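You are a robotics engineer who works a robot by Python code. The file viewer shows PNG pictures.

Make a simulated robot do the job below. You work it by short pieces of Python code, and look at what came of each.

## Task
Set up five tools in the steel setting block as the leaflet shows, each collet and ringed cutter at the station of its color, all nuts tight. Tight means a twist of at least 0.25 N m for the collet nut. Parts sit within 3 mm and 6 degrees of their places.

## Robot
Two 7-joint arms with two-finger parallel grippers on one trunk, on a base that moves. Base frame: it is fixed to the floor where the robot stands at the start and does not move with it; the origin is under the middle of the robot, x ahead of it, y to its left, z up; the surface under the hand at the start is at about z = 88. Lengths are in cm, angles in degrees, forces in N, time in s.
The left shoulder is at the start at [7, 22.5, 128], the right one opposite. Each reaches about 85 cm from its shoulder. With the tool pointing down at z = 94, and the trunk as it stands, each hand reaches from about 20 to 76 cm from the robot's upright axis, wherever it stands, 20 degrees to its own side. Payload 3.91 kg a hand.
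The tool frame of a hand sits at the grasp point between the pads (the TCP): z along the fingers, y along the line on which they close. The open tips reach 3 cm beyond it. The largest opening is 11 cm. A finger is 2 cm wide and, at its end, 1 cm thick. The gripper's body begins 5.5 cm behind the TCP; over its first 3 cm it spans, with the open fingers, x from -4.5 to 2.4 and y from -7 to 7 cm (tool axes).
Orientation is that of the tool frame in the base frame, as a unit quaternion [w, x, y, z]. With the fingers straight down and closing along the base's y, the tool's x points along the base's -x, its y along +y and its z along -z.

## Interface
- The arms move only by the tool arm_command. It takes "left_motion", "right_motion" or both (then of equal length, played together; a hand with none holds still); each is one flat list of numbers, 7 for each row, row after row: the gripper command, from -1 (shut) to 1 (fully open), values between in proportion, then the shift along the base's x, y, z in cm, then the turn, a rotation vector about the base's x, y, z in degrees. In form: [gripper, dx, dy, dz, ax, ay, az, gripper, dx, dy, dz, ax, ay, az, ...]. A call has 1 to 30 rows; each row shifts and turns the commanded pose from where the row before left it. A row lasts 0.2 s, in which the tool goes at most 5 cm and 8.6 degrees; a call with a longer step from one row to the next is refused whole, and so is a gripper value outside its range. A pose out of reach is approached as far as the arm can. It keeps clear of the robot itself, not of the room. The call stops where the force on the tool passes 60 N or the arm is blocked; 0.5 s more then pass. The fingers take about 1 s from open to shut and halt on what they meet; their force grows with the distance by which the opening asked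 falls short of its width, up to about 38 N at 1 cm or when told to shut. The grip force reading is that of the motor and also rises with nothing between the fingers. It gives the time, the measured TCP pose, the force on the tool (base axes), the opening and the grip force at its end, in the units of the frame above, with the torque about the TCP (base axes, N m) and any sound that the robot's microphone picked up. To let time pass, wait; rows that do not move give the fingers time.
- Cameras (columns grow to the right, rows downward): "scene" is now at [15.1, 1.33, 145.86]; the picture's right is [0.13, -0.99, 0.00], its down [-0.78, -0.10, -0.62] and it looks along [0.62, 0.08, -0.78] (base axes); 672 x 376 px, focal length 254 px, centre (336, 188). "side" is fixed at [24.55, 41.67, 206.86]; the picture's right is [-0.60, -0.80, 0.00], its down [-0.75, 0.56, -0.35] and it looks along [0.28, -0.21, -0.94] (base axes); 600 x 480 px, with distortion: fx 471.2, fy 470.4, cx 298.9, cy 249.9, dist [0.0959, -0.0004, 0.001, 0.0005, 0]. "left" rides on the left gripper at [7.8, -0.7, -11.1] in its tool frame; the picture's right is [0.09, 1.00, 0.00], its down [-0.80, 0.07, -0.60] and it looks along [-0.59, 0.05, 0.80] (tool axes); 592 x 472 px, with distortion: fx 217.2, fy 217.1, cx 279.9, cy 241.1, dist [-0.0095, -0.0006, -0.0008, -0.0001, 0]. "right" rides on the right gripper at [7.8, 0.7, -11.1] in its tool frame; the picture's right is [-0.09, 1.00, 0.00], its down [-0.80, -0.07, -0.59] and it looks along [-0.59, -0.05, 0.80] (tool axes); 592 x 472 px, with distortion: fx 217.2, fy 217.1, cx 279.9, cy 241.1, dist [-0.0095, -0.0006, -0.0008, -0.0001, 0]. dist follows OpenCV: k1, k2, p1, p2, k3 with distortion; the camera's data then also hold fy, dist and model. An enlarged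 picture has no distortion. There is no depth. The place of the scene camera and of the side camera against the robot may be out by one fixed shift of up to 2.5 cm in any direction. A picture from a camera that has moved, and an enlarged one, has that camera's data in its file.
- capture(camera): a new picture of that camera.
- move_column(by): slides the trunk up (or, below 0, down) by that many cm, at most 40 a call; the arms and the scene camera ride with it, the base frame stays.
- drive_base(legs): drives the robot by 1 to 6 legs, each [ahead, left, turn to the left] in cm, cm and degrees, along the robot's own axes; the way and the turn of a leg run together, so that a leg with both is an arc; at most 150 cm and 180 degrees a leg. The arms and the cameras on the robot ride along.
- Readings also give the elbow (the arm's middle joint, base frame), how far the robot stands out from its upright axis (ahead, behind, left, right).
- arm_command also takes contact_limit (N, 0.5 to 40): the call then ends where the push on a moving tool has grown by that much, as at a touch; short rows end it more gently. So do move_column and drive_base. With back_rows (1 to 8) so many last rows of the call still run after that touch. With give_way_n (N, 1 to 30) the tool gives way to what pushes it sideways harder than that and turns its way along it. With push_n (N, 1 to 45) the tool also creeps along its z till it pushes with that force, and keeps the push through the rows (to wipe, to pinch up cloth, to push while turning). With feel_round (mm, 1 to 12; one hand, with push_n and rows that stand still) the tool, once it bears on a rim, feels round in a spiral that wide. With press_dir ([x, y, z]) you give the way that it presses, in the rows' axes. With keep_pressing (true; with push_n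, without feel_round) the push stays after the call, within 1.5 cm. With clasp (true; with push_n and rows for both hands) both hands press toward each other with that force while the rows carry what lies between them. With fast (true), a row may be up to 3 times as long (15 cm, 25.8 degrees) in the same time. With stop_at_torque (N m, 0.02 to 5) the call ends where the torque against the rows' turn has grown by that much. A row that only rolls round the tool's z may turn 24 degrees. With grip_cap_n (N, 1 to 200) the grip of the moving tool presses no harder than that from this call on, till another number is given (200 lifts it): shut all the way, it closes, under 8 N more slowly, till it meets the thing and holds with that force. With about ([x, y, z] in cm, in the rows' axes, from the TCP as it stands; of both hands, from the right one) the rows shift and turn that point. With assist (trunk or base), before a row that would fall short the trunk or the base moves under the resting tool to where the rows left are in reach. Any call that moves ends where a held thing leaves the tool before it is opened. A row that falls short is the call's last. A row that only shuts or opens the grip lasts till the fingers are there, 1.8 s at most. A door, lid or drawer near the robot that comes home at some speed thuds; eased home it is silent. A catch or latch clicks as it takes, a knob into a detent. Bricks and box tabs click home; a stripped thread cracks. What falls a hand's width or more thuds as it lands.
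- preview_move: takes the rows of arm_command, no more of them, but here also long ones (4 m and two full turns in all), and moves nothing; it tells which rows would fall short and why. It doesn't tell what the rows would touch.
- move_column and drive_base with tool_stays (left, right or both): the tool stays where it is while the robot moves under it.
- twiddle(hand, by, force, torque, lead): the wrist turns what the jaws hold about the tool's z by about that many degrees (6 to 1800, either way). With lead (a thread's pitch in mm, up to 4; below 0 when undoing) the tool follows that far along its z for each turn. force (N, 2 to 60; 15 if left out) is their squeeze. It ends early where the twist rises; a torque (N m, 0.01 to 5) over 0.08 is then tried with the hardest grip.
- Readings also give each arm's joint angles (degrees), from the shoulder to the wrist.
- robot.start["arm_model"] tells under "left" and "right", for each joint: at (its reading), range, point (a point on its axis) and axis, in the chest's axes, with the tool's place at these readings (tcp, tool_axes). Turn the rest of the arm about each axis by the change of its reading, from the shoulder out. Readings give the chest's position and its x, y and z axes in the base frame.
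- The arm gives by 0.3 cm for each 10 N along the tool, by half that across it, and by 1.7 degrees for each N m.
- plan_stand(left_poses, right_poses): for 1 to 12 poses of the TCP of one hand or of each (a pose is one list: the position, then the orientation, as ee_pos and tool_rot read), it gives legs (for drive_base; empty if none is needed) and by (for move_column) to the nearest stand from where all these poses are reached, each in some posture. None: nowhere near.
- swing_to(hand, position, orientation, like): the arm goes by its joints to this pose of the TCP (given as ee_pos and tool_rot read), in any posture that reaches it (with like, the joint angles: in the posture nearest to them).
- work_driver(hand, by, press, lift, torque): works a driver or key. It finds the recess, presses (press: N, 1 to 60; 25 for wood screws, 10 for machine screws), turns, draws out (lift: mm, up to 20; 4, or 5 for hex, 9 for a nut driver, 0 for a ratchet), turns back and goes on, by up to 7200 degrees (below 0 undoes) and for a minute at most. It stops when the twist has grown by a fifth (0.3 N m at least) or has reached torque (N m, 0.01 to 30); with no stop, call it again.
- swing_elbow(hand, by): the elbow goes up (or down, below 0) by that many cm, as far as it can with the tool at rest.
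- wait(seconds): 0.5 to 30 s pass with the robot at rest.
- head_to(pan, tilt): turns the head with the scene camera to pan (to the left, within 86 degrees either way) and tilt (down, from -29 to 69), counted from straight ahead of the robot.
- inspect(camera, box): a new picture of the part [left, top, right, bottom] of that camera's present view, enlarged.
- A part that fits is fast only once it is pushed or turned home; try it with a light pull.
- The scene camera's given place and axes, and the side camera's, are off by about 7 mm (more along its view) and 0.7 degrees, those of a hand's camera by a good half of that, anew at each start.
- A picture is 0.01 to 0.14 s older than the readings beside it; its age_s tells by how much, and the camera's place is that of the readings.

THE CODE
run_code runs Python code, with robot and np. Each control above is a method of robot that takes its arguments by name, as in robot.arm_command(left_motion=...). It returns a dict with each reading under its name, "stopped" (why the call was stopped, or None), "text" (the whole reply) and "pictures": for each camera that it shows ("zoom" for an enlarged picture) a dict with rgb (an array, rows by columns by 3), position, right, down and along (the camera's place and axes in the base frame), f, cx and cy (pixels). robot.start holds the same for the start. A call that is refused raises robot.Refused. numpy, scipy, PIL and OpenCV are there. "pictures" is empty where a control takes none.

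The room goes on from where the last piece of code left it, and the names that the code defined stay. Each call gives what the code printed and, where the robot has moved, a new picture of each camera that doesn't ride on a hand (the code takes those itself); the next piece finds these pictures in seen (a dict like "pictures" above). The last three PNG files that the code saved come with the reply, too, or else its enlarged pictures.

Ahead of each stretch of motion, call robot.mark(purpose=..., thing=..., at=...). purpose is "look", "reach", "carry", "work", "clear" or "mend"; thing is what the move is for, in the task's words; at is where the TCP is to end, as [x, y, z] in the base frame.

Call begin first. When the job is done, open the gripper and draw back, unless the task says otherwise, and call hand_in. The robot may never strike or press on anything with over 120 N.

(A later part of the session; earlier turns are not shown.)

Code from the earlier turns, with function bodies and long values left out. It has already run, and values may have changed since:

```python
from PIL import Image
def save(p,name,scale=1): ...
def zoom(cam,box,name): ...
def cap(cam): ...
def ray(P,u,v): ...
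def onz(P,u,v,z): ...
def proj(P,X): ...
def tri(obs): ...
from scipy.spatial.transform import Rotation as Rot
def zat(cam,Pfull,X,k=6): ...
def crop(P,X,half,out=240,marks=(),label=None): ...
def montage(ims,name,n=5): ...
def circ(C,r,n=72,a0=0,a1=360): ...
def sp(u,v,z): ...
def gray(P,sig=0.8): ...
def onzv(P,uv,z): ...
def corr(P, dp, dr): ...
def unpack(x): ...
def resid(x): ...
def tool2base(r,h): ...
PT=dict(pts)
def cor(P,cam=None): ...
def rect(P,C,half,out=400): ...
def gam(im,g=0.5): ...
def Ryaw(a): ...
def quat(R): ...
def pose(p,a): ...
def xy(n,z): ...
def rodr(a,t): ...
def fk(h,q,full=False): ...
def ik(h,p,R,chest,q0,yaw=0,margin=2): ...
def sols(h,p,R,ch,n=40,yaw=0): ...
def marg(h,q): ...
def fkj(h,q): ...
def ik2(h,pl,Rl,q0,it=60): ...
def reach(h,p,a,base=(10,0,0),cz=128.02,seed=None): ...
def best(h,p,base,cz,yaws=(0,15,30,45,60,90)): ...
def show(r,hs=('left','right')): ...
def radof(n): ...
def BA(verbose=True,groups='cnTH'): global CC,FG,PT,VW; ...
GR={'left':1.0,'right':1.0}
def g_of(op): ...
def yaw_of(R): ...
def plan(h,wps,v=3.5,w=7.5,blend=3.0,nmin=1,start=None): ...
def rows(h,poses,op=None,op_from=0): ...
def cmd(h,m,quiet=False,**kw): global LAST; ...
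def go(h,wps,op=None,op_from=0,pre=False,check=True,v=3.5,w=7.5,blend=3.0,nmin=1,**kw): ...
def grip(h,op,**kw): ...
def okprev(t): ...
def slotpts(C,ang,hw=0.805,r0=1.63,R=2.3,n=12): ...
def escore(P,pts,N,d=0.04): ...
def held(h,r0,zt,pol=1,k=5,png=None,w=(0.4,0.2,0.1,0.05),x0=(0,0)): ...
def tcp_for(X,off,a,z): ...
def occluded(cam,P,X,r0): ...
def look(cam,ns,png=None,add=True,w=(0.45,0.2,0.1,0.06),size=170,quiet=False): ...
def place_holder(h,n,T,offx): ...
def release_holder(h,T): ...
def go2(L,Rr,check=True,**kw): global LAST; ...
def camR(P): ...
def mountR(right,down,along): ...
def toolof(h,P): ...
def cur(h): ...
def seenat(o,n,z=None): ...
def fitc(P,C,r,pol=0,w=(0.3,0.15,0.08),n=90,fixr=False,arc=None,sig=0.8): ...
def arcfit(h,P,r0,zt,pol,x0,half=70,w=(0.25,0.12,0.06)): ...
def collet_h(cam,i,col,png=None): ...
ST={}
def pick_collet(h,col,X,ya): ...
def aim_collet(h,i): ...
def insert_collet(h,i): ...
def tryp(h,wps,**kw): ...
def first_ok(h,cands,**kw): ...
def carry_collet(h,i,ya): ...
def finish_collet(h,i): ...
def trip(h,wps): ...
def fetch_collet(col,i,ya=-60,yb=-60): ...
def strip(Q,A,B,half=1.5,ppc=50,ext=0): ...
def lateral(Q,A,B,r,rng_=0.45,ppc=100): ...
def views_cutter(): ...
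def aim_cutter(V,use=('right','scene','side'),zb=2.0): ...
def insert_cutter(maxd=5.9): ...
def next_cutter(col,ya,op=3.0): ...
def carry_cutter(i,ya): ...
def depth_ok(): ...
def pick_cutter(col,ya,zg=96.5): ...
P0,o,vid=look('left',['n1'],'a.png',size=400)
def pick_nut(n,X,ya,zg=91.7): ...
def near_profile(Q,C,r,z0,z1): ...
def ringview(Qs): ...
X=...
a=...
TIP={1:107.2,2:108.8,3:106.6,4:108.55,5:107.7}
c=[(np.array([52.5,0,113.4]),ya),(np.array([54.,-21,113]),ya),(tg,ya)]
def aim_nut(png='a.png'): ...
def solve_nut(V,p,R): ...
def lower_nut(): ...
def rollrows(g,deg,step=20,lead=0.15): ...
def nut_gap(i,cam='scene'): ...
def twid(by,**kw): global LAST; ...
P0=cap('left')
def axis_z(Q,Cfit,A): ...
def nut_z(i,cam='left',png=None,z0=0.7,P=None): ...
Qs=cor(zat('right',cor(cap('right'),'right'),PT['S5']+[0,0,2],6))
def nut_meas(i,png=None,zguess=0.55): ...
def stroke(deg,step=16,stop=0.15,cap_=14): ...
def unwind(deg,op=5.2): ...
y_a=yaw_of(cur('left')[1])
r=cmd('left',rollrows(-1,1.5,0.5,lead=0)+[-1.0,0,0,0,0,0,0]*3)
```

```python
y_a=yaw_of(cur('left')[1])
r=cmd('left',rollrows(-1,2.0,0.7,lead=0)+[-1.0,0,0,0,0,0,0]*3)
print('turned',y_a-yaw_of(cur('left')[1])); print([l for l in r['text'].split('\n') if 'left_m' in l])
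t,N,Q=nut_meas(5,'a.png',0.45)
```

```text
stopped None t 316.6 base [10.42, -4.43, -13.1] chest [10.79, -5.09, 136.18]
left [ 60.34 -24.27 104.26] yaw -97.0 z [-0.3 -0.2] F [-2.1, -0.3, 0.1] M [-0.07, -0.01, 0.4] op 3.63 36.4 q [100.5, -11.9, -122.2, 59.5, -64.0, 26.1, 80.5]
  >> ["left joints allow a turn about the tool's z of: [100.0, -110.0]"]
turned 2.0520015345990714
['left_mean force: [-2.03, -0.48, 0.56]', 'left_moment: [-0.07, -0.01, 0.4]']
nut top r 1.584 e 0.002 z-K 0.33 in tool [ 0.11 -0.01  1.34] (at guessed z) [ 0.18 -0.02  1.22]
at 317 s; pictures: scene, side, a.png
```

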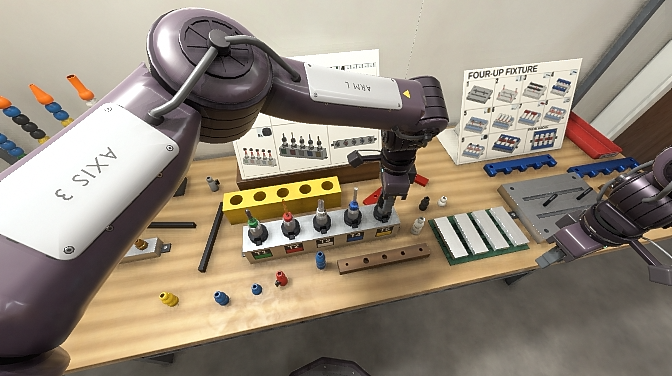

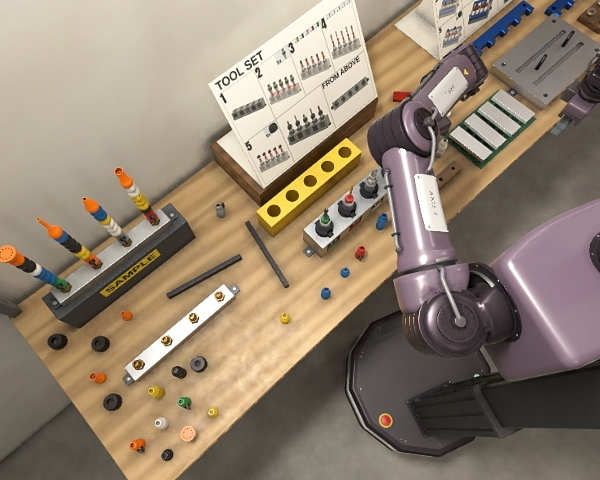

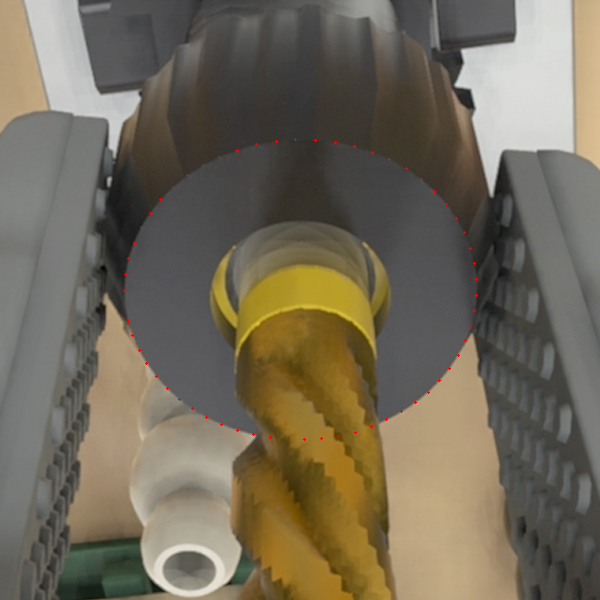

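```python
h='left'; p,R=cur(h); y0=yaw_of(R)
robot.mark(purpose='clear',thing='collet nut at T5',at=[float(x) for x in p+[0,0,8.5]])
r=grip(h,5.4)
_=look('scene',['n2'],add=False); _=look('side',['n2','n3','n4','n5'],add=False)
n='n2'; ya=-75
for via in ([(52,-12,113),(49,25,105)],[(52,-12,113),(54,20,106),(55,42,99)]):
    c=[(p+[0,0,9],y0)]+[(np.array(v_,float),ya) for v_ in via]+[(xy(n,99),ya),(xy(n,95),ya)]
    back=[(xy(n,91.7),ya),(xy(n,99.5),ya),((51,22,110),-45),((52,0,113.5),-25),((54,-13,113.5),-25),(xy('K4',113.3),-25),(xy('K4',104),-25)]
    a,b=tryp(h,c,v=4.2,blend=[2,4,4,3,3]),trip(h,c+back); print(a,'|',b)
    if a.startswith('every') and b.startswith('every'): break
else: raise RuntimeError('no path')
robot.mark(purpose='reach',thing='second collet nut',at=[float(x) for x in xy(n,91.7)])
r=go(h,c,v=4.2,blend=[2,4,4,3,3],check=False)
P0,o,vid=look('left',[n],'a.png',size=400); save(P0,'b.png',1.4)
p,R=cur('left'); X=seenat(o,n); print(p,X,R.T@(X-p))
Qs=cor(zat('scene',cor(cap('scene'),'scene'),PT['S5']+[0,0,2],6)); Image.fromarray(crop(Qs,PT['S5']+[0,0,1],140,560)).save('c.png'); print(nut_gap(5)[0])
```

```text
stopped None t 317.4 base [10.43, -4.43, -13.1] chest [10.86, -5.07, 136.18]
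left [ 60.38 -24.22 104.29] yaw -97.5 z [-0.4 -0.1] F [0.3, -0.2, -1.2] M [-0.03, 0.01, -0.04] op 5.37 0.1 q [100.7, -11.9, -122.3, 59.6, -64.0, 26.1, 80.2]
  >> ["left joints allow a turn about the tool's z of: [100.0, -110.0]"]
scene n2 d [-0.04  0.08] r 0.825 e 0.030 inl 0.38 REJ
side n2 d [-0. -0.] r 0.818 e 0.009 inl 0.70 
side n3 d [-0.    0.01] r 0.814 e 0.006 inl 0.59 
side n4 d [0.01 0.  ] r 0.803 e 0.011 inl 0.53 REJ
side n5 d [ 0.   -0.01] r 0.813 e 0.008 inl 0.63 
every row is in reach | left hand would fall short: row 10, 11, 12 (row 10: joint 1, 2 at its end (1 is at the shoulder); short by 9.6 cm and 0.0 degrees; another posture of the arm reaches the 
every row is in reach | left hand would fall short: row 11, 12, 13 (row 11: joint 1, 2 at its end (1 is at the shoulder); short by 9.7 cm and 0.0 degrees; another posture of the arm reaches the 
Traceback (most recent call last):
  File "code85", line 11, in <module>
    else: raise RuntimeError('no path')
          ^^^^^^^^^^^^^^^^^^^^^^^^^^^^^
RuntimeError: no path
at 317 s; pictures: scene, side, 1045_zoom.png, 1046_zoom.png, 1047_zoom.png
```

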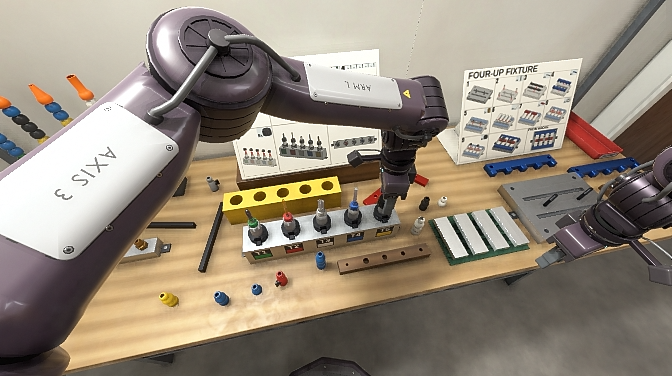

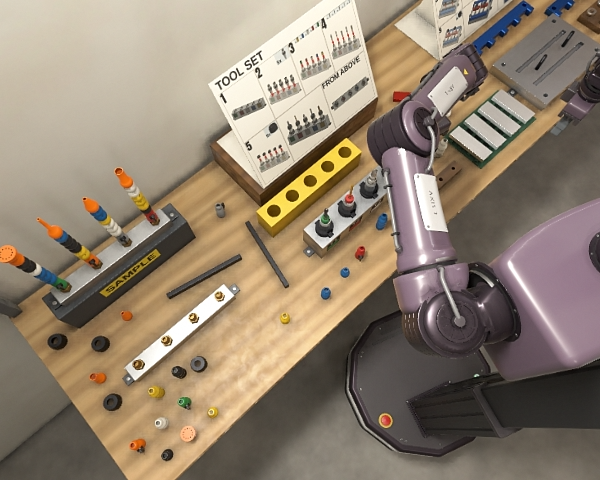

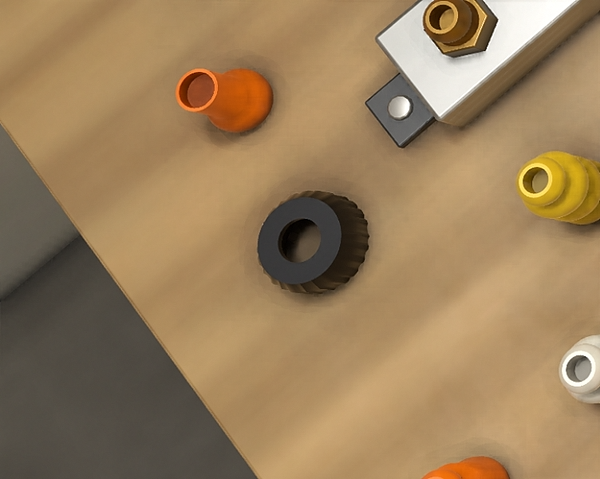

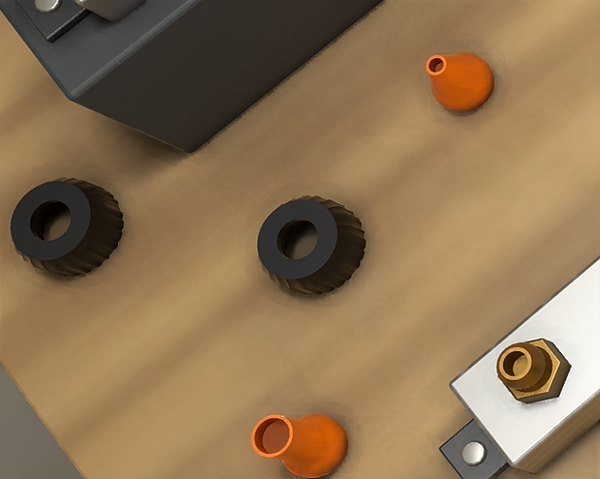

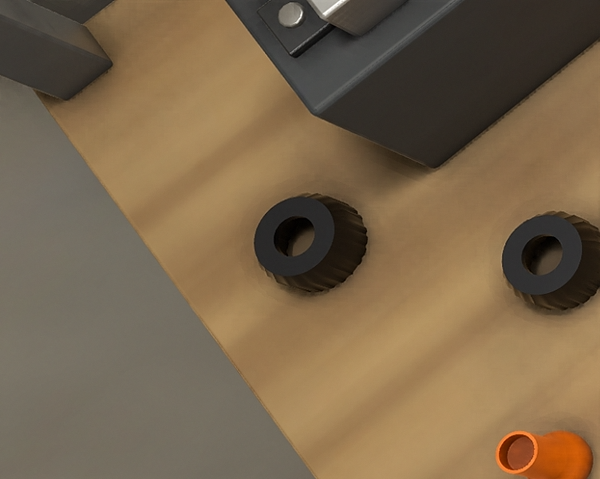

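```python
p,R=cur(h)
c=[(p+[0,0,9],y0)]+[(np.array(v_,float),ya) for v_ in [(52,-12,113),(51,20,106),(51,35,99)]]+[(xy(n,98),ya),(xy(n,95),ya)]
c0=[(p+[0,0,9],y0)]+[(np.array(v_,float),ya) for v_ in [(52,-12,113),(49,25,105)]]+[(xy(n,99),ya),(xy(n,95),ya)]
for cc_ in (c0,c):
  for bk in ([(xy(n,97.5),ya),((52,30,98),-60),((52,14,112),-40)],[(xy(n,97.5),ya),((52,24,99),-60),((50,8,113),-40)],[(xy(n,99),ya),((58,28,101),-60),((52,12,113),-40)],[(xy(n,96.5),ya),((52,24,97),-75),((50,8,113),-40)]):
    back=[(xy(n,91.7),ya)]+bk+[((54,-13,113.5),-25),(xy('K4',113.3),-25),(xy('K4',104),-25)]
    print(trip(h,cc_+back))
```

```text
every row is in reach
every row is in reach
every row is in reach
every row is in reach
every row is in reach
every row is in reach
every row is in reach
every row is in reach
at 317 s; pictures: scene, side
```

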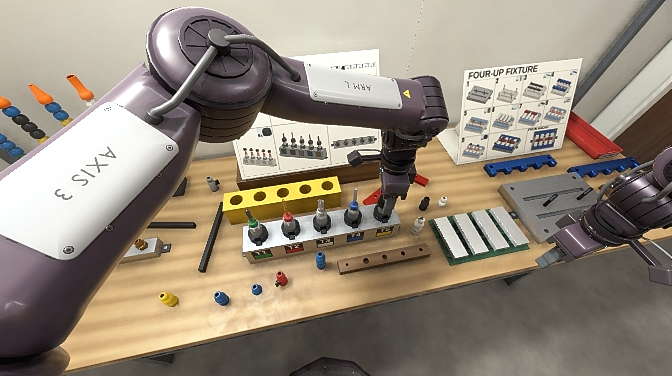

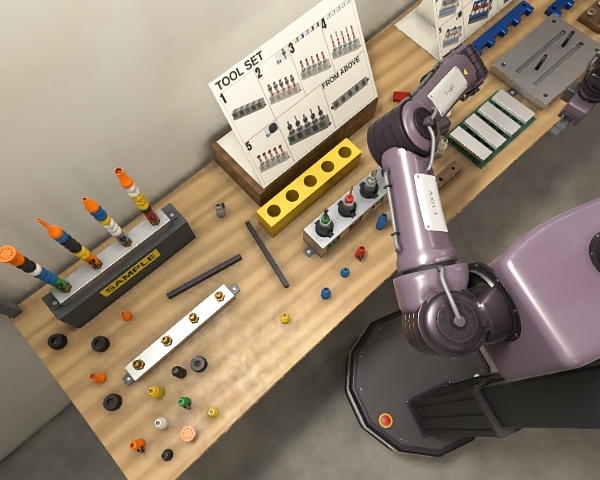

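```python
c=[(p+[0,0,9],y0)]+[(np.array(v_,float),ya) for v_ in [(51,-12,113.5),(48.5,25,106)]]+[(xy(n,99),ya),(xy(n,95),ya)]
bk=[(xy(n,91.7),ya),(xy(n,98),ya),((53,28,99.5),-60),((51,13,113),-40),((54,-13,113.5),-25),(xy('K4',113.3),-25),(xy('K4',104),-25)]
a=trip(h,c+bk); print(a); assert a.startswith('every')
robot.mark(purpose='reach',thing='second collet nut',at=[float(x) for x in xy(n,91.7)])
r=go(h,c,v=4.3,blend=[2,4,4,3,3])
P0,o,vid=look('left',[n],'a.png',size=400); save(P0,'b.png',1.4)
p,R=cur('left'); X=seenat(o,n); print(p,X,R.T@(X-p))
Qs=cor(zat('scene',cor(cap('scene'),'scene'),PT['S5']+[0,0,2],6)); Image.fromarray(crop(Qs,PT['S5']+[0,0,1],140,560)).save('c.png'); print(nut_gap(5)[0])
```

```text
left hand would fall short: row 3, 4, 5, 6, 7, 8 (row 3: joint 5 at its end (1 is at the shoulder); short by 3.8 cm and 0.0 degrees; another posture of the arm reaches th
Traceback (most recent call last):
  File "code87", line 3, in <module>
    a=trip(h,c+bk); print(a); assert a.startswith('every')
                                     ~~~~~~~~~~~~^^^^^^^^^
AssertionError
at 317 s; pictures: scene, side
```

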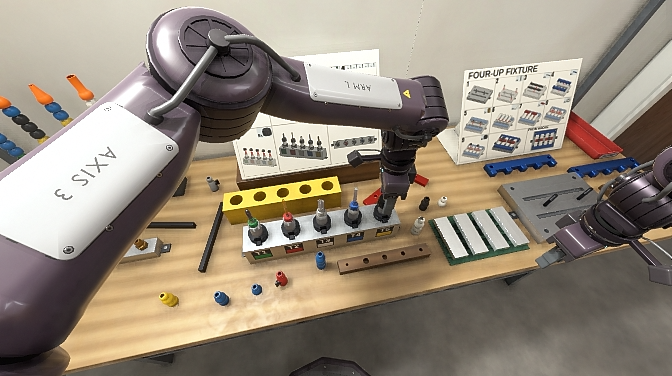

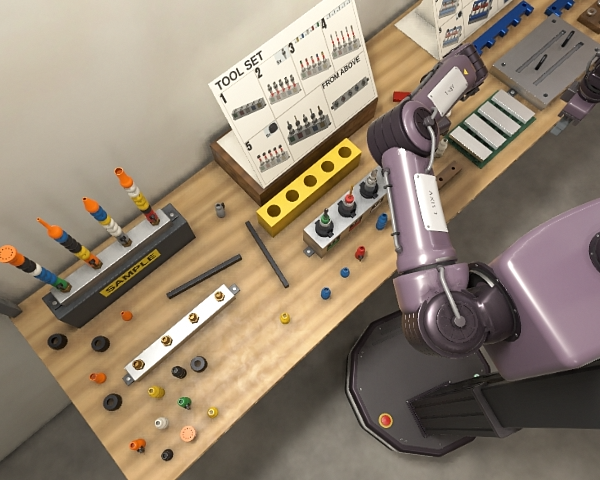

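```python
p,R=cur(h)
for via in ([(56,12,113.5),(54,30,100)],[(57,13,113.5),(57,28,101)],[(52,-12,113),(49,25,105)]):
    c=[(p+[0,0,9.3],y0)]+[(np.array(v_,float),ya) for v_ in via]+[(xy(n,99),ya),(xy(n,95),ya)]
    a=trip(h,c+bk); b=tryp(h,c,v=4.3,blend=[2,3,4,3,3]); print(a,b)
    if a.startswith('every') and b.startswith('every'): break
else: raise RuntimeError
robot.mark(purpose='reach',thing='second collet nut',at=[float(x) for x in xy(n,91.7)])
r=go(h,c,v=4.3,blend=[2,3,4,3,3])
P0,o,vid=look('left',[n],'a.png',size=400); save(P0,'b.png',1.4)
p,R=cur('left'); X=seenat(o,n); print(p,X,R.T@(X-p))
Qs=cor(zat('scene',cor(cap('scene'),'scene'),PT['S5']+[0,0,2],6)); Image.fromarray(crop(Qs,PT['S5']+[0,0,1],140,560)).save('c.png'); print(nut_gap(5)[0])
```

```text
every row is in reach every row is in reach
stopped None t 322.5 base [10.43, -4.43, -13.1] chest [10.9, -4.75, 136.25]
left [49.61 51.96 94.76] yaw -75.5 z [-0.1 -0.5] F [-0.5, 0.3, 0.3] M [0.0, -0.02, 0.01] op 5.37 0.0 q [93.9, 101.5, -122.4, 80.2, -61.5, 4.3, 7.3]
  >> ["left joints allow a turn about the tool's z of: [180.0, -170.0]"]
left n2 d [ 0.06 -0.04] r 0.816 e 0.001 inl 1.00 
[49.67 52.   94.97] [49.64 51.7  90.38] [-0.25 -0.1   4.58]
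2.44
at 322 s; pictures: scene, side, a.png, b.png, c.png
```

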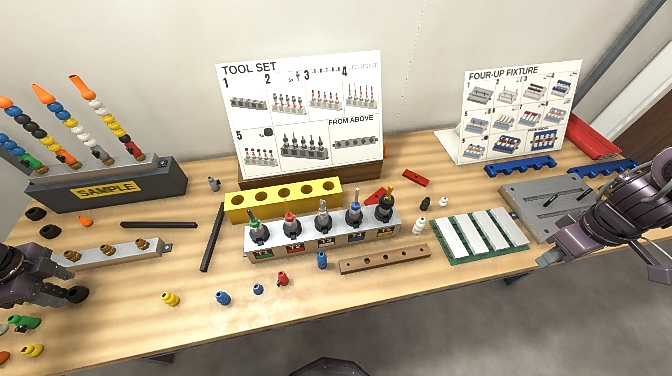

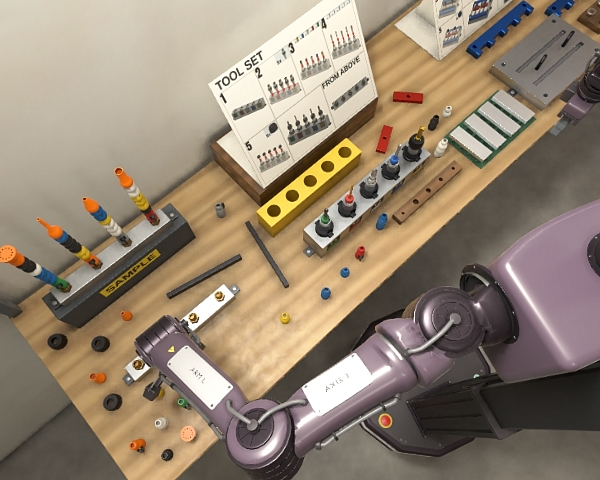

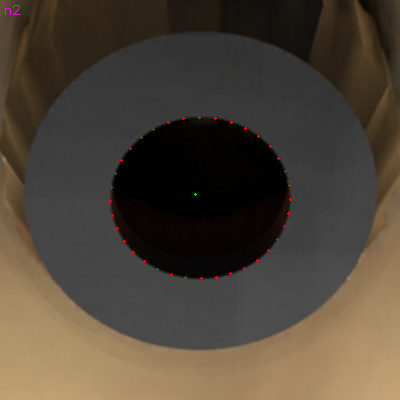

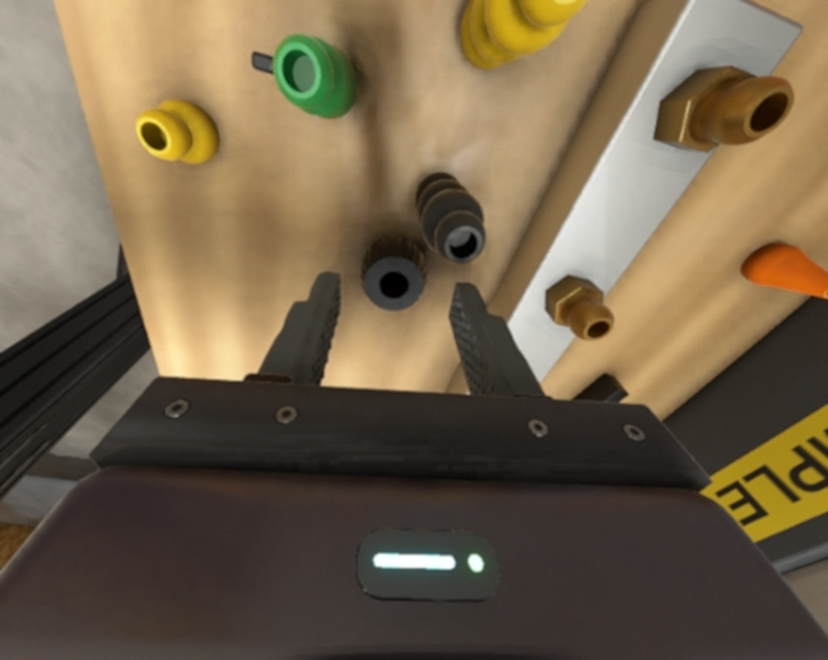

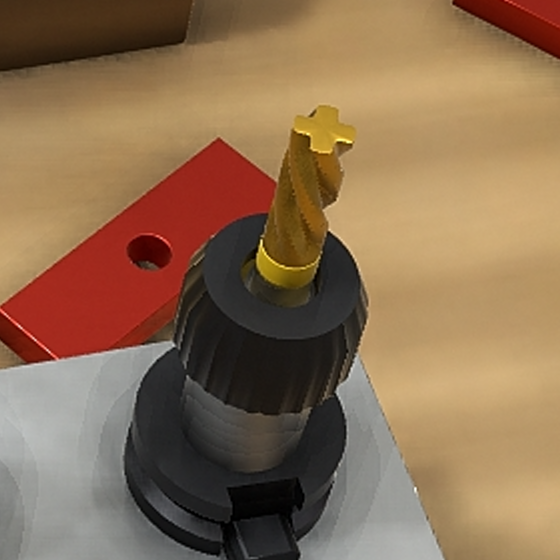

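```python
pick_nut('n2',X,ya,91.8)
def carry_nut(i,cands,ya,blend=4):
    h='left'; p,R=cur(h); t=ST['t']; y0=yaw_of(R)
    tg=tcp_for(PT['K%d'%i],t,ya,TIP[i]+0.9+2.42+t[2])
    for z1,via in cands:
        c=[(np.array([p[0],p[1],z1]),y0)]+[(np.array(v_,float),a_) for v_,a_ in via]+[(tg,ya)]
        a=tryp(h,c,v=4.3,blend=blend); b=trip(h,c+[(tg-[0,0,9.5],ya),(tg-[0,0,9.5],ya-140),(tg-[0,0,9.5],ya-280)]); print(a,'|',b)
        if a.startswith('every') and b.startswith('every'): break
    else: raise RuntimeError('no path')
    robot.mark(purpose='carry',thing='collet nut onto the T%d holder'%i,at=[float(tg[0]),float(tg[1]),104.7])
    r=go(h,c,v=4.3,blend=blend,check=False); ST.update(i=i,ya=ya)
    t0=ST['t'].copy(); V,p,R=aim_nut('c.png'); print('in hand now',ST['t'],'at pick',t0); ST['t']=t0
    solve_nut(V,p,R)
carry_nut(4,[(98.5,[((54,29,100),-55),((53,16,113.5),-35),((54,-12,113.8),-25)]),(98,[((53,28,99.5),-60),((52,14,113.3),-40),((54,-13,113.8),-25)]),(99,[((58,28,101),-60),((54,15,113.5),-40),((54,-13,113.8),-25)])],-25)
```

```text
stopped None t 324.4 base [10.43, -4.43, -13.1] chest [10.62, -4.52, 136.3]
left [49.57 51.48 91.59] yaw -74.9 z [0.1 0.1] F [0.2, -0.8, 0.7] M [0.0, 0.01, 0.03] op 5.37 0.1 q [91.1, 97.4, -128.5, 78.9, -52.8, 6.5, 11.8]
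  >> ["left joints allow a turn about the tool's z of: [180.0, -160.0]"]
held [0.15 0.08 1.37] r 0.818 e 0.003
stopped None t 325.0 base [10.43, -4.43, -13.1] chest [10.62, -4.52, 136.3]
left [49.63 51.59 91.69] yaw -74.9 z [0.1 0.1] F [-0.9, -0.8, -0.2] M [0.03, 0.0, -0.01] op 5.37 0.2 q [91.1, 97.4, -128.4, 78.8, -53.0, 6.5, 11.7]
  >> ["left joints allow a turn about the tool's z of: [180.0, -160.0]"]
held [0.17 0.02 1.34] r 0.810 e 0.002
stopped None t 326.2 base [10.43, -4.43, -13.1] chest [10.63, -4.51, 136.3]
left [49.68 51.63 91.68] yaw -74.9 z [-0.2 -0.3] F [0.2, 1.0, 0.4] M [0.04, 0.0, 0.0] op 3.7 37.6 q [91.0, 97.1, -128.4, 78.3, -53.1, 7.2, 11.6]
  >> ["left joints allow a turn about the tool's z of: [180.0, -160.0]"]
held [ 0.13 -0.01  1.34] r 0.812 e 0.002
every row is in reach | every row is in reach
stopped None t 331.7 base [10.43, -4.43, -13.1] chest [10.79, -5.1, 136.26]
left [ 59.83 -16.09 113.06] yaw -25.0 z [0.  0.1] F [-0.3, 0.0, -1.5] M [0.03, 0.01, 0.02] op 3.7 37.6 q [112.5, 6.4, -115.2, 83.1, -70.1, 24.6, 154.2]
  >> ["left joints allow a turn about the tool's z of: [350.0, -20.0]"]
held [ 0.09 -0.    1.34] r 0.789 e 0.006
in hand now [ 0.09 -0.    1.34] at pick [ 0.13 -0.01  1.34]
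hand view: collet [-0.11 -0.    0.  ] e 0.002  nut-collet [0.04 0.05] tool tilt [-0.1   0.14]
scene nut-collet [0.12 0.03] e 0.010 0.011 lateral: nut -0.061 cutter 0.010 (q 4.5) hand-view says -0.063 [-0.24 -0.97 -0.  ]
side nut-collet [ 0.09 -0.03] e 0.008 0.013 lateral: nut -0.056 cutter 0.015 (q 2.6) hand-view says -0.066 [-0.85 -0.53 -0.  ]
at 332 s; pictures: scene, side, b.png, c.png, a.png
```

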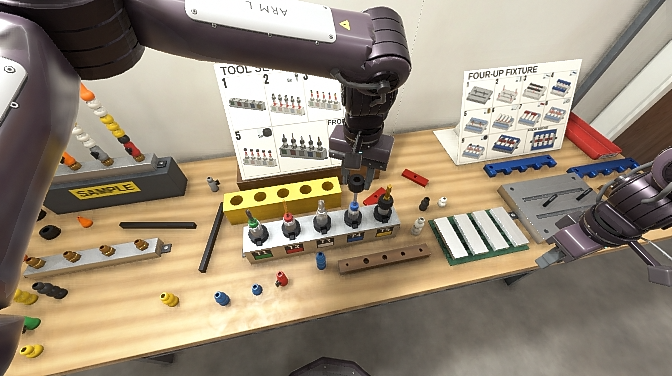

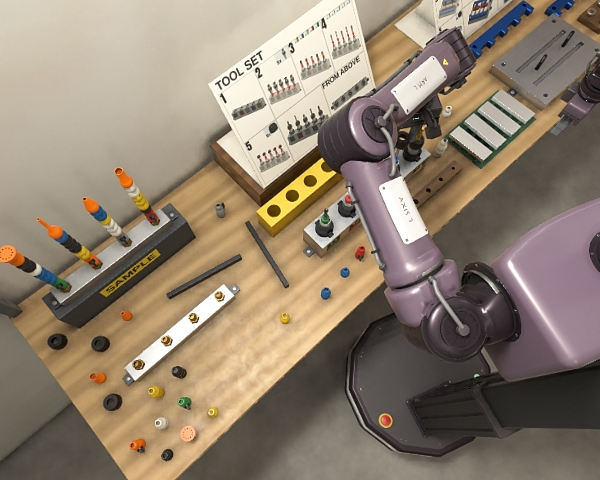

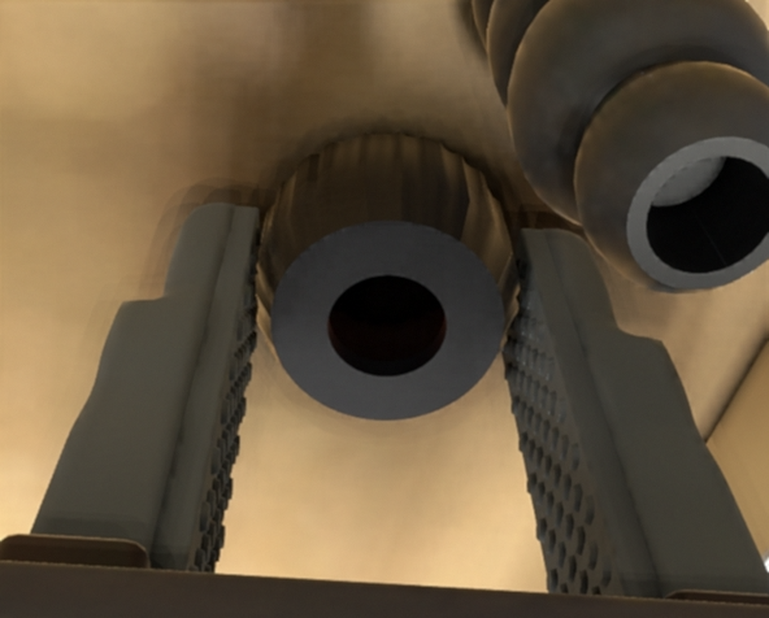

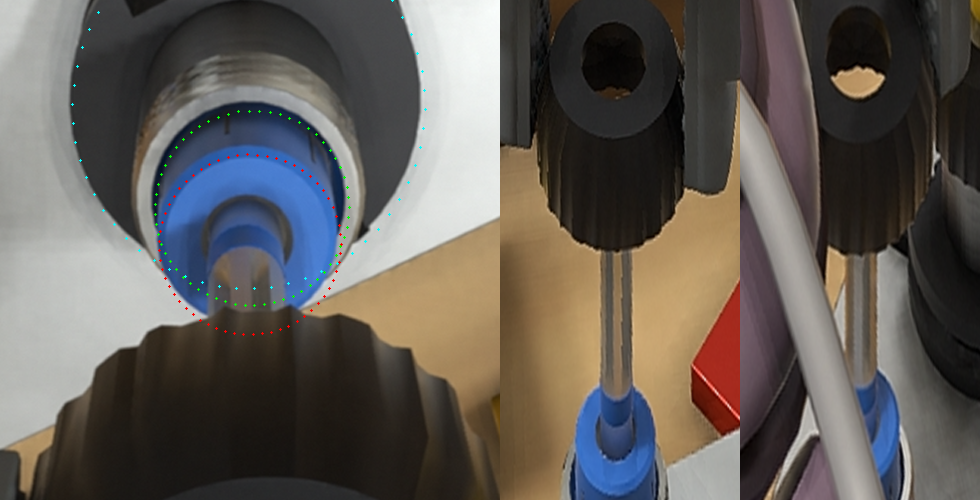

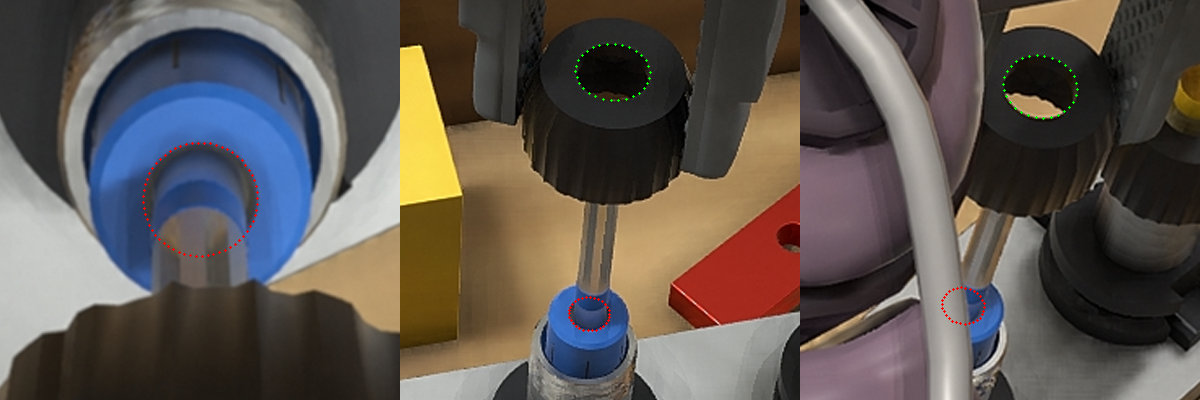

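```python
def rollrows2(g,deg,step,off=(0,0),lead=0.15,push=0.0,shift=(0,0,0)):
    """turn clockwise by deg about a vertical axis that lies at off (tool x,y) from the TCP"""
    n=int(np.ceil(abs(deg)/step)); d=deg/n; p,R=cur('left'); a=R@np.array([off[0],off[1],0]); a[2]=0; out=[]; prev=np.zeros(3)
    for k in range(1,n+1):
        q=a-Rot.from_euler('z',-d*k,degrees=True).apply(a)+np.array([0,0,-lead*d*k/360-push*min(1,k/2)])+np.array(shift)*k/n
        out+=[g,*(q-prev),0,0,-d]; prev=q
    return [float(x) for x in out]
def first_stroke(deg=295):
    t=ST['t']; off=(t[0]-0.02,0)
    m=rollrows2(-1,deg,16,off,push=0.08); pv=robot.preview_move(left_motion=m)['text']; assert pv.startswith('every'),pv
    p,R=cur('left'); robot.mark(purpose='work',thing='tighten the collet nut at T%d'%ST['i'],at=[float(x) for x in p-[0,0,0.45]])
    ya=yaw_of(R); r=cmd('left',m,stop_at_torque=0.15,grip_cap_n=16); ST['turned']=(ya-yaw_of(cur('left')[1]))%360; ST['last']=ST['turned']; print('turned',ST['turned'])
    return r
dz=lower_nut(); assert 0.15<dz<0.8
r=first_stroke()
```

```text
stopped stopped in row 20 (left hand): the force on the tool changed by as much as was asked; the commanded pose now lies on the row's line, as far along as the tool got t 336.2 base [10.43, -4.43, -13.1] chest [10.82, -5.06, 135.98]
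left [ 59.77 -16.2  104.67] yaw -25.0 z [0.  0.1] F [-0.3, 1.4, -0.9] M [-0.06, -0.01, -0.03] op 3.7 37.9 q [104.0, 4.5, -119.6, 80.6, -63.8, 17.9, 154.7]
  >> ["left joints allow a turn about the tool's z of: [340.0, -30.0]", "stopped in row 20 (left hand): the force on the tool changed by as much as was asked; the commanded pose now lies on the row's line, as far along as the tool got"]
nut bottom below holder top 0.3149427881771345
stopped None t 340.4 base [10.43, -4.44, -13.1] chest [10.8, -5.1, 135.93]
left [ 59.72 -16.1  104.56] yaw 39.8 z [0.2 0.3] F [0.0, -0.6, 2.3] M [-0.05, 0.02, 0.04] op 3.65 13.6 q [110.1, 1.0, -128.9, 83.2, -53.8, 23.9, -134.2]
  >> ["left joints allow a turn about the tool's z of: [50.0, -320.0]"]
turned 295.23332985188017
at 340 s; pictures: scene, side, b.png, a.png
```

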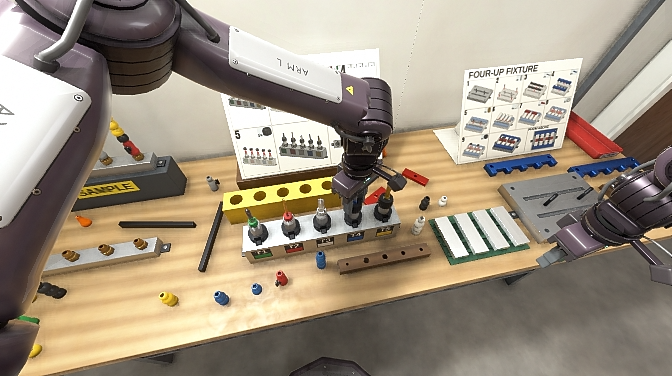

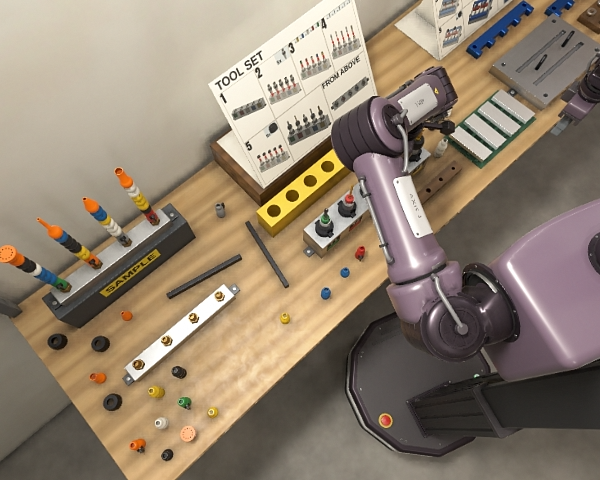

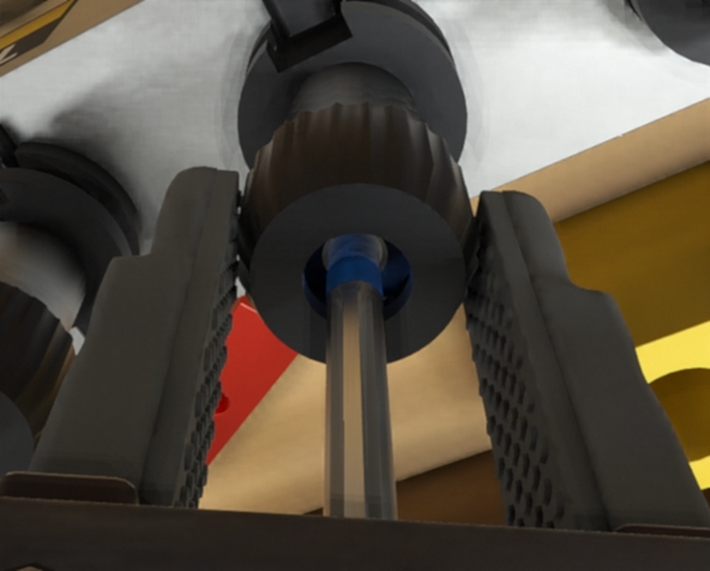

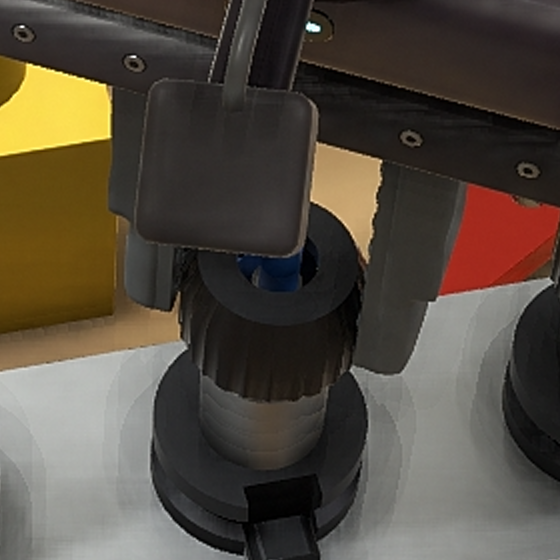

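```python
def run_down(maxs=4):
    i=ST['i']; first=not ST.get('recentred')
    for k in range(maxs):
        p,R=cur('left'); sh=np.zeros(3)
        if first: sh=R@np.array([ST['t'][0]-0.02,0,0]); sh[2]=0; first=False; ST['recentred']=True
        g=g_of(5.2); back=ST['last']
        r=cmd('left',[g,0,0,0,0,0,0]+rollrows2(g,-back,22,lead=0,shift=sh),quiet=True)
        t,N,Q=nut_meas(i,'a.png',max(0.35,0.85-ST['turned']/360*0.15))
        assert abs(t[1])<0.22 and abs(t[0])<0.3
        p,R=cur('left'); assert p[2]>103.8
        ya=yaw_of(R); off=(float(np.clip(t[0]-0.05,-0.15,0.15))*0.7,0)
        m=[-1.0,0,0,0,0,0,0]+rollrows2(-1,295,16,off); pv=robot.preview_move(left_motion=m)['text']; assert pv.startswith('every'),pv
        r=cmd('left',m,stop_at_torque=0.15,grip_cap_n=14)
        ST['last']=(ya-yaw_of(cur('left')[1]))%360; ST['turned']+=ST['last']; print('turned',ST['turned'])
        if r['stopped']: return r
    return None
r=run_down(3)
```

```text
>> ["left joints allow a turn about the tool's z of: [350.0, -20.0]"]
nut top r 1.602 e 0.002 z-K 0.74 in tool [-0.13  0.07  1.22] (at guessed z) [-0.14  0.07  1.24]
stopped None t 351.0 base [10.43, -4.43, -13.1] chest [10.82, -5.11, 135.93]
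left [ 59.55 -16.24 104.32] yaw 40.0 z [0.1 0.4] F [1.9, 0.7, 2.5] M [0.08, 0.04, 0.04] op 3.67 11.3 q [109.7, 0.7, -128.8, 82.9, -54.0, 23.8, -134.0]
  >> ["left joints allow a turn about the tool's z of: [50.0, -320.0]"]
turned 590.264550788758
  >> ["left joints allow a turn about the tool's z of: [340.0, -20.0]"]
nut top r 1.604 e 0.002 z-K 0.63 in tool [-0.01  0.18  1.3 ] (at guessed z) [-0.02  0.18  1.32]
stopped None t 360.7 base [10.43, -4.43, -13.1] chest [10.81, -4.99, 135.96]
left [ 59.78 -16.23 104.06] yaw 39.9 z [0.2 0.3] F [-0.3, 2.5, 2.1] M [0.14, -0.01, 0.05] op 3.69 11.1 q [109.0, 0.7, -128.4, 82.5, -54.6, 23.2, -134.6]
  >> ["left joints allow a turn about the tool's z of: [50.0, -320.0]"]
turned 885.906531995909
  >> ["left joints allow a turn about the tool's z of: [350.0, -20.0]"]
nut top r 1.743 e 0.026 z-K 1.42 in tool [0.78 0.08 0.24] (at guessed z) [0.2  0.17 1.17]
Traceback (most recent call last):
  File "code91", line 17, in <module>
    r=run_down(3)
  File "code91", line 9, in run_down
    assert abs(t[1])<0.22 and abs(t[0])<0.3
           ^^^^^^^^^^^^^^^^^^^^^^^^^^^^^^^^
AssertionError
at 365 s; pictures: scene, side, a.png
```

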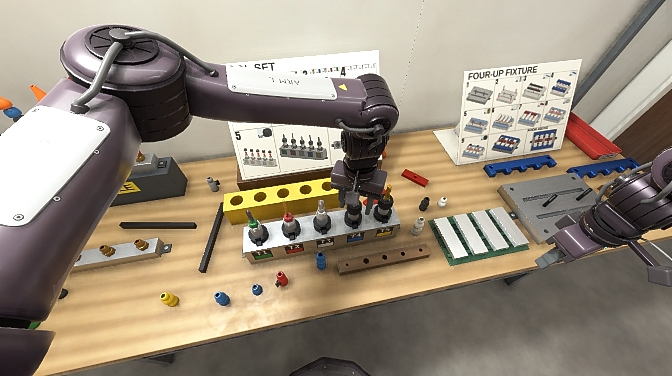

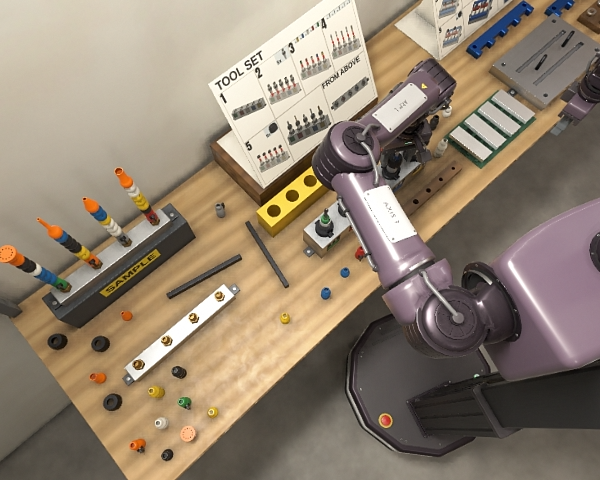

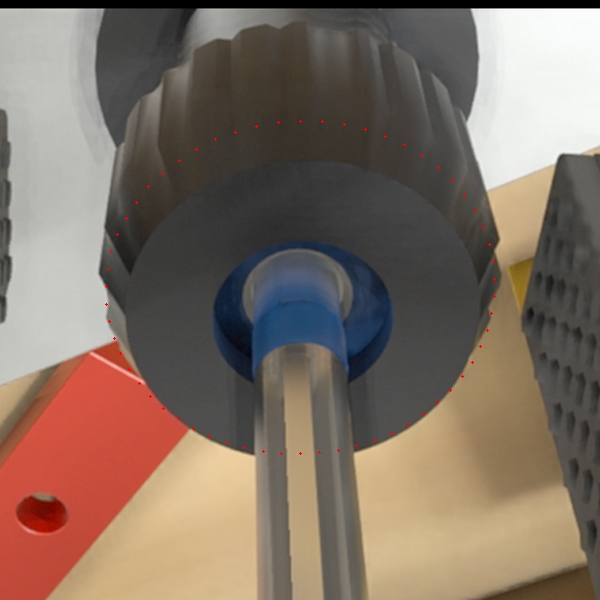

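```python
def nut_meas(i,png=None,zguess=0.55):
    K=PT['K%d'%i]; P0=cap('left'); p,R=toolof('left',P0)
    Q=cor(zat('left',cor(P0,'left'),K+[0,0,0.6],5)); d=Q['position']-K; a=np.degrees(np.arctan2(d[1],d[0]))
    best=None
    for dx in (0,-0.15,0.15):
        C0=np.array([p[0],p[1],K[2]+zguess])+R@[dx,0.05,0]; C0[2]=K[2]+zguess
        N,rn,en,E=fitc(Q,C0,1.6,0,w=(0.16,0.1,0.05),arc=(a-165,a+165),n=120,fixr=True)
        N,rn,en,E=fitc(Q,N,1.6,0,w=(0.05,0.04),arc=(a-165,a+165),n=120)
        inl=(np.abs(np.linalg.norm(E[:,:2]-N[:2],axis=1)-rn)<0.015).sum()/120
        if best is None or inl>best[0]: best=(inl,N,rn,en)
    inl,N,rn,en=best; N2=Q['position']+(N-Q['position'])*1.6/rn
    t=R.T@(N-p); print('nut top r %.3f inl %.2f'%(rn,inl),'z-K %.2f'%(N2[2]-K[2]),'in tool',t)
    if png: Image.fromarray(gam(crop(Q,N,220,600,[(proj(Q,circ(N,rn,60)),(255,0,0))]),0.7)).save(png)
    return t,N2,Q
def next_stroke():
    i=ST['i']; t,N,Q=nut_meas(i,'a.png',max(0.4,0.85-ST['turned']/360*0.15))
    assert abs(t[1])<0.35 and abs(t[0])<0.4
    p,R=cur('left'); assert p[2]>103.8; ya=yaw_of(R)
    sh=R@np.array([t[0]-0.03,t[1],0]); sh[2]=0; pre=[]
    if np.linalg.norm(sh)>0.13: pre=[GR['left'],*sh,0,0,0]
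    m=[float(x) for x in pre]+[-1.0,0,0,0,0,0,0]+rollrows2(-1,295,16); pv=robot.preview_move(left_motion=m)['text']; assert pv.startswith('every'),pv
    r=cmd('left',m,stop_at_torque=0.15,grip_cap_n=14)
    ST['last']=(ya-yaw_of(cur('left')[1]))%360; ST['turned']+=ST['last']; print('turned',ST['turned'])
    return r
def run_down(maxs=4):
    for k in range(maxs):
        p,R=cur('left'); sh=np.zeros(3)
        if not ST.get('recentred'): sh=R@np.array([ST['t'][0]-0.02,0,0])*0.6; sh[2]=0; ST['recentred']=True
        g=g_of(5.2)
        r=cmd('left',[g,0,0,0,0,0,0]+rollrows2(g,-ST['last'],22,lead=0,shift=sh),quiet=True)
        r=next_stroke()
        if r['stopped']: return r
    return r
r=next_stroke()
```

```text
nut top r 1.610 inl 0.50 z-K 0.55 in tool [-0.01  0.21  1.17]
stopped stopped in row 18 (left hand): the torque grew by the amount asked; the commanded pose is now the measured one t 370.1 base [10.43, -4.44, -13.1] chest [10.83, -5.17, 136.14]
left [ 59.77 -16.16 103.89] yaw 121.1 z [-0.2  0.6] F [-1.3, -1.5, -0.5] M [0.01, -0.07, -0.11] op 3.75 11.3 q [107.9, 1.0, -127.7, 81.6, -55.6, 23.0, -54.5]
  >> ["left joints allow a turn about the tool's z of: [130.0, -240.0]", 'stopped in row 18 (left hand): the torque grew by the amount asked; the commanded pose is now the measured one']
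turned 1100.8293845861876
at 370 s; pictures: scene, side, a.png
```

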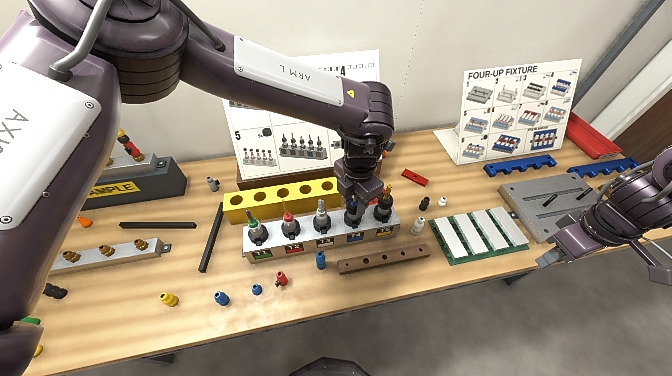

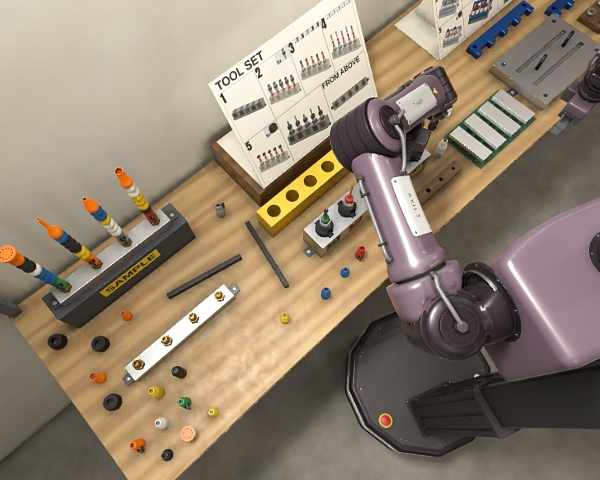

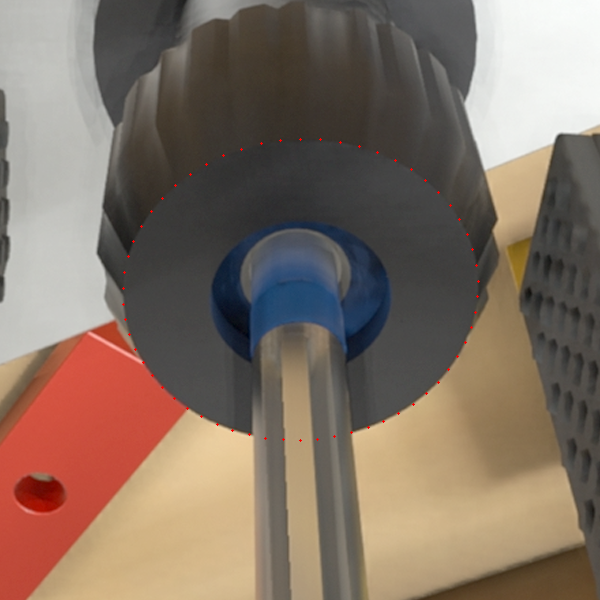

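```python
def tighten():
    still=[-1.0,0,0,0,0,0,0]
    r=cmd('left',still*3+rollrows2(-1,10,1.7)+still*3,stop_at_torque=0.8,grip_cap_n=200); tot=10
    for k in range(5):
        M=r['left_moment'][2]; print('steady twist',M,'after',tot)
        if M>=0.37: return M
        d=float(np.clip((0.44-M)/0.045,2,8)); tot+=d
        r=cmd('left',rollrows2(-1,d,1.5)+still*3,stop_at_torque=0.8)
    raise RuntimeError('not tight')
tighten()
t,N,Q=nut_meas(4,'a.png',0.4)
```

```text
stopped None t 373.0 base [10.43, -4.43, -13.1] chest [10.9, -5.05, 136.05]
left [ 59.68 -16.12 103.95] yaw 111.4 z [-0.2  0.4] F [-0.6, 2.4, 0.6] M [0.07, -0.03, -0.02] op 3.64 36.1 q [109.4, 0.5, -129.4, 82.5, -53.4, 24.0, -62.6]
  >> ["left joints allow a turn about the tool's z of: [120.0, -250.0]"]
steady twist -0.02 after 10
stopped None t 374.9 base [10.43, -4.43, -13.1] chest [10.81, -5.09, 136.29]
left [ 59.69 -16.17 103.96] yaw 104.0 z [-0.1  0.5] F [-1.8, 1.6, 0.5] M [0.15, 0.02, 0.19] op 3.63 34.9 q [108.9, 0.4, -129.2, 82.1, -53.7, 23.7, -70.4]
  >> ["left joints allow a turn about the tool's z of: [110.0, -260.0]"]
steady twist 0.19 after 18.0
stopped None t 376.4 base [10.43, -4.43, -13.1] chest [10.82, -5.09, 136.29]
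left [ 59.7  -16.14 103.82] yaw 98.6 z [-0.1  0.6] F [-0.7, 1.6, 0.2] M [0.0, 0.04, 0.36] op 3.63 35.1 q [109.5, -0.1, -130.1, 82.3, -52.6, 24.3, -74.8]
  >> ["left joints allow a turn about the tool's z of: [110.0, -260.0]"]
steady twist 0.36 after 23.555555555555557
stopped None t 377.5 base [10.43, -4.43, -13.1] chest [10.81, -5.09, 136.25]
left [ 59.7  -16.17 103.83] yaw 96.7 z [0.  0.6] F [-1.9, 1.1, 0.3] M [-0.05, -0.01, 0.46] op 3.63 34.1 q [107.9, 0.8, -127.6, 81.6, -55.7, 22.7, -78.8]
  >> ["left joints allow a turn about the tool's z of: [100.0, -260.0]"]
steady twist 0.46 after 25.555555555555557
nut top r 1.608 inl 0.51 z-K 0.46 in tool [-0.17 -0.01  1.14]
at 378 s; pictures: scene, side, a.png
```

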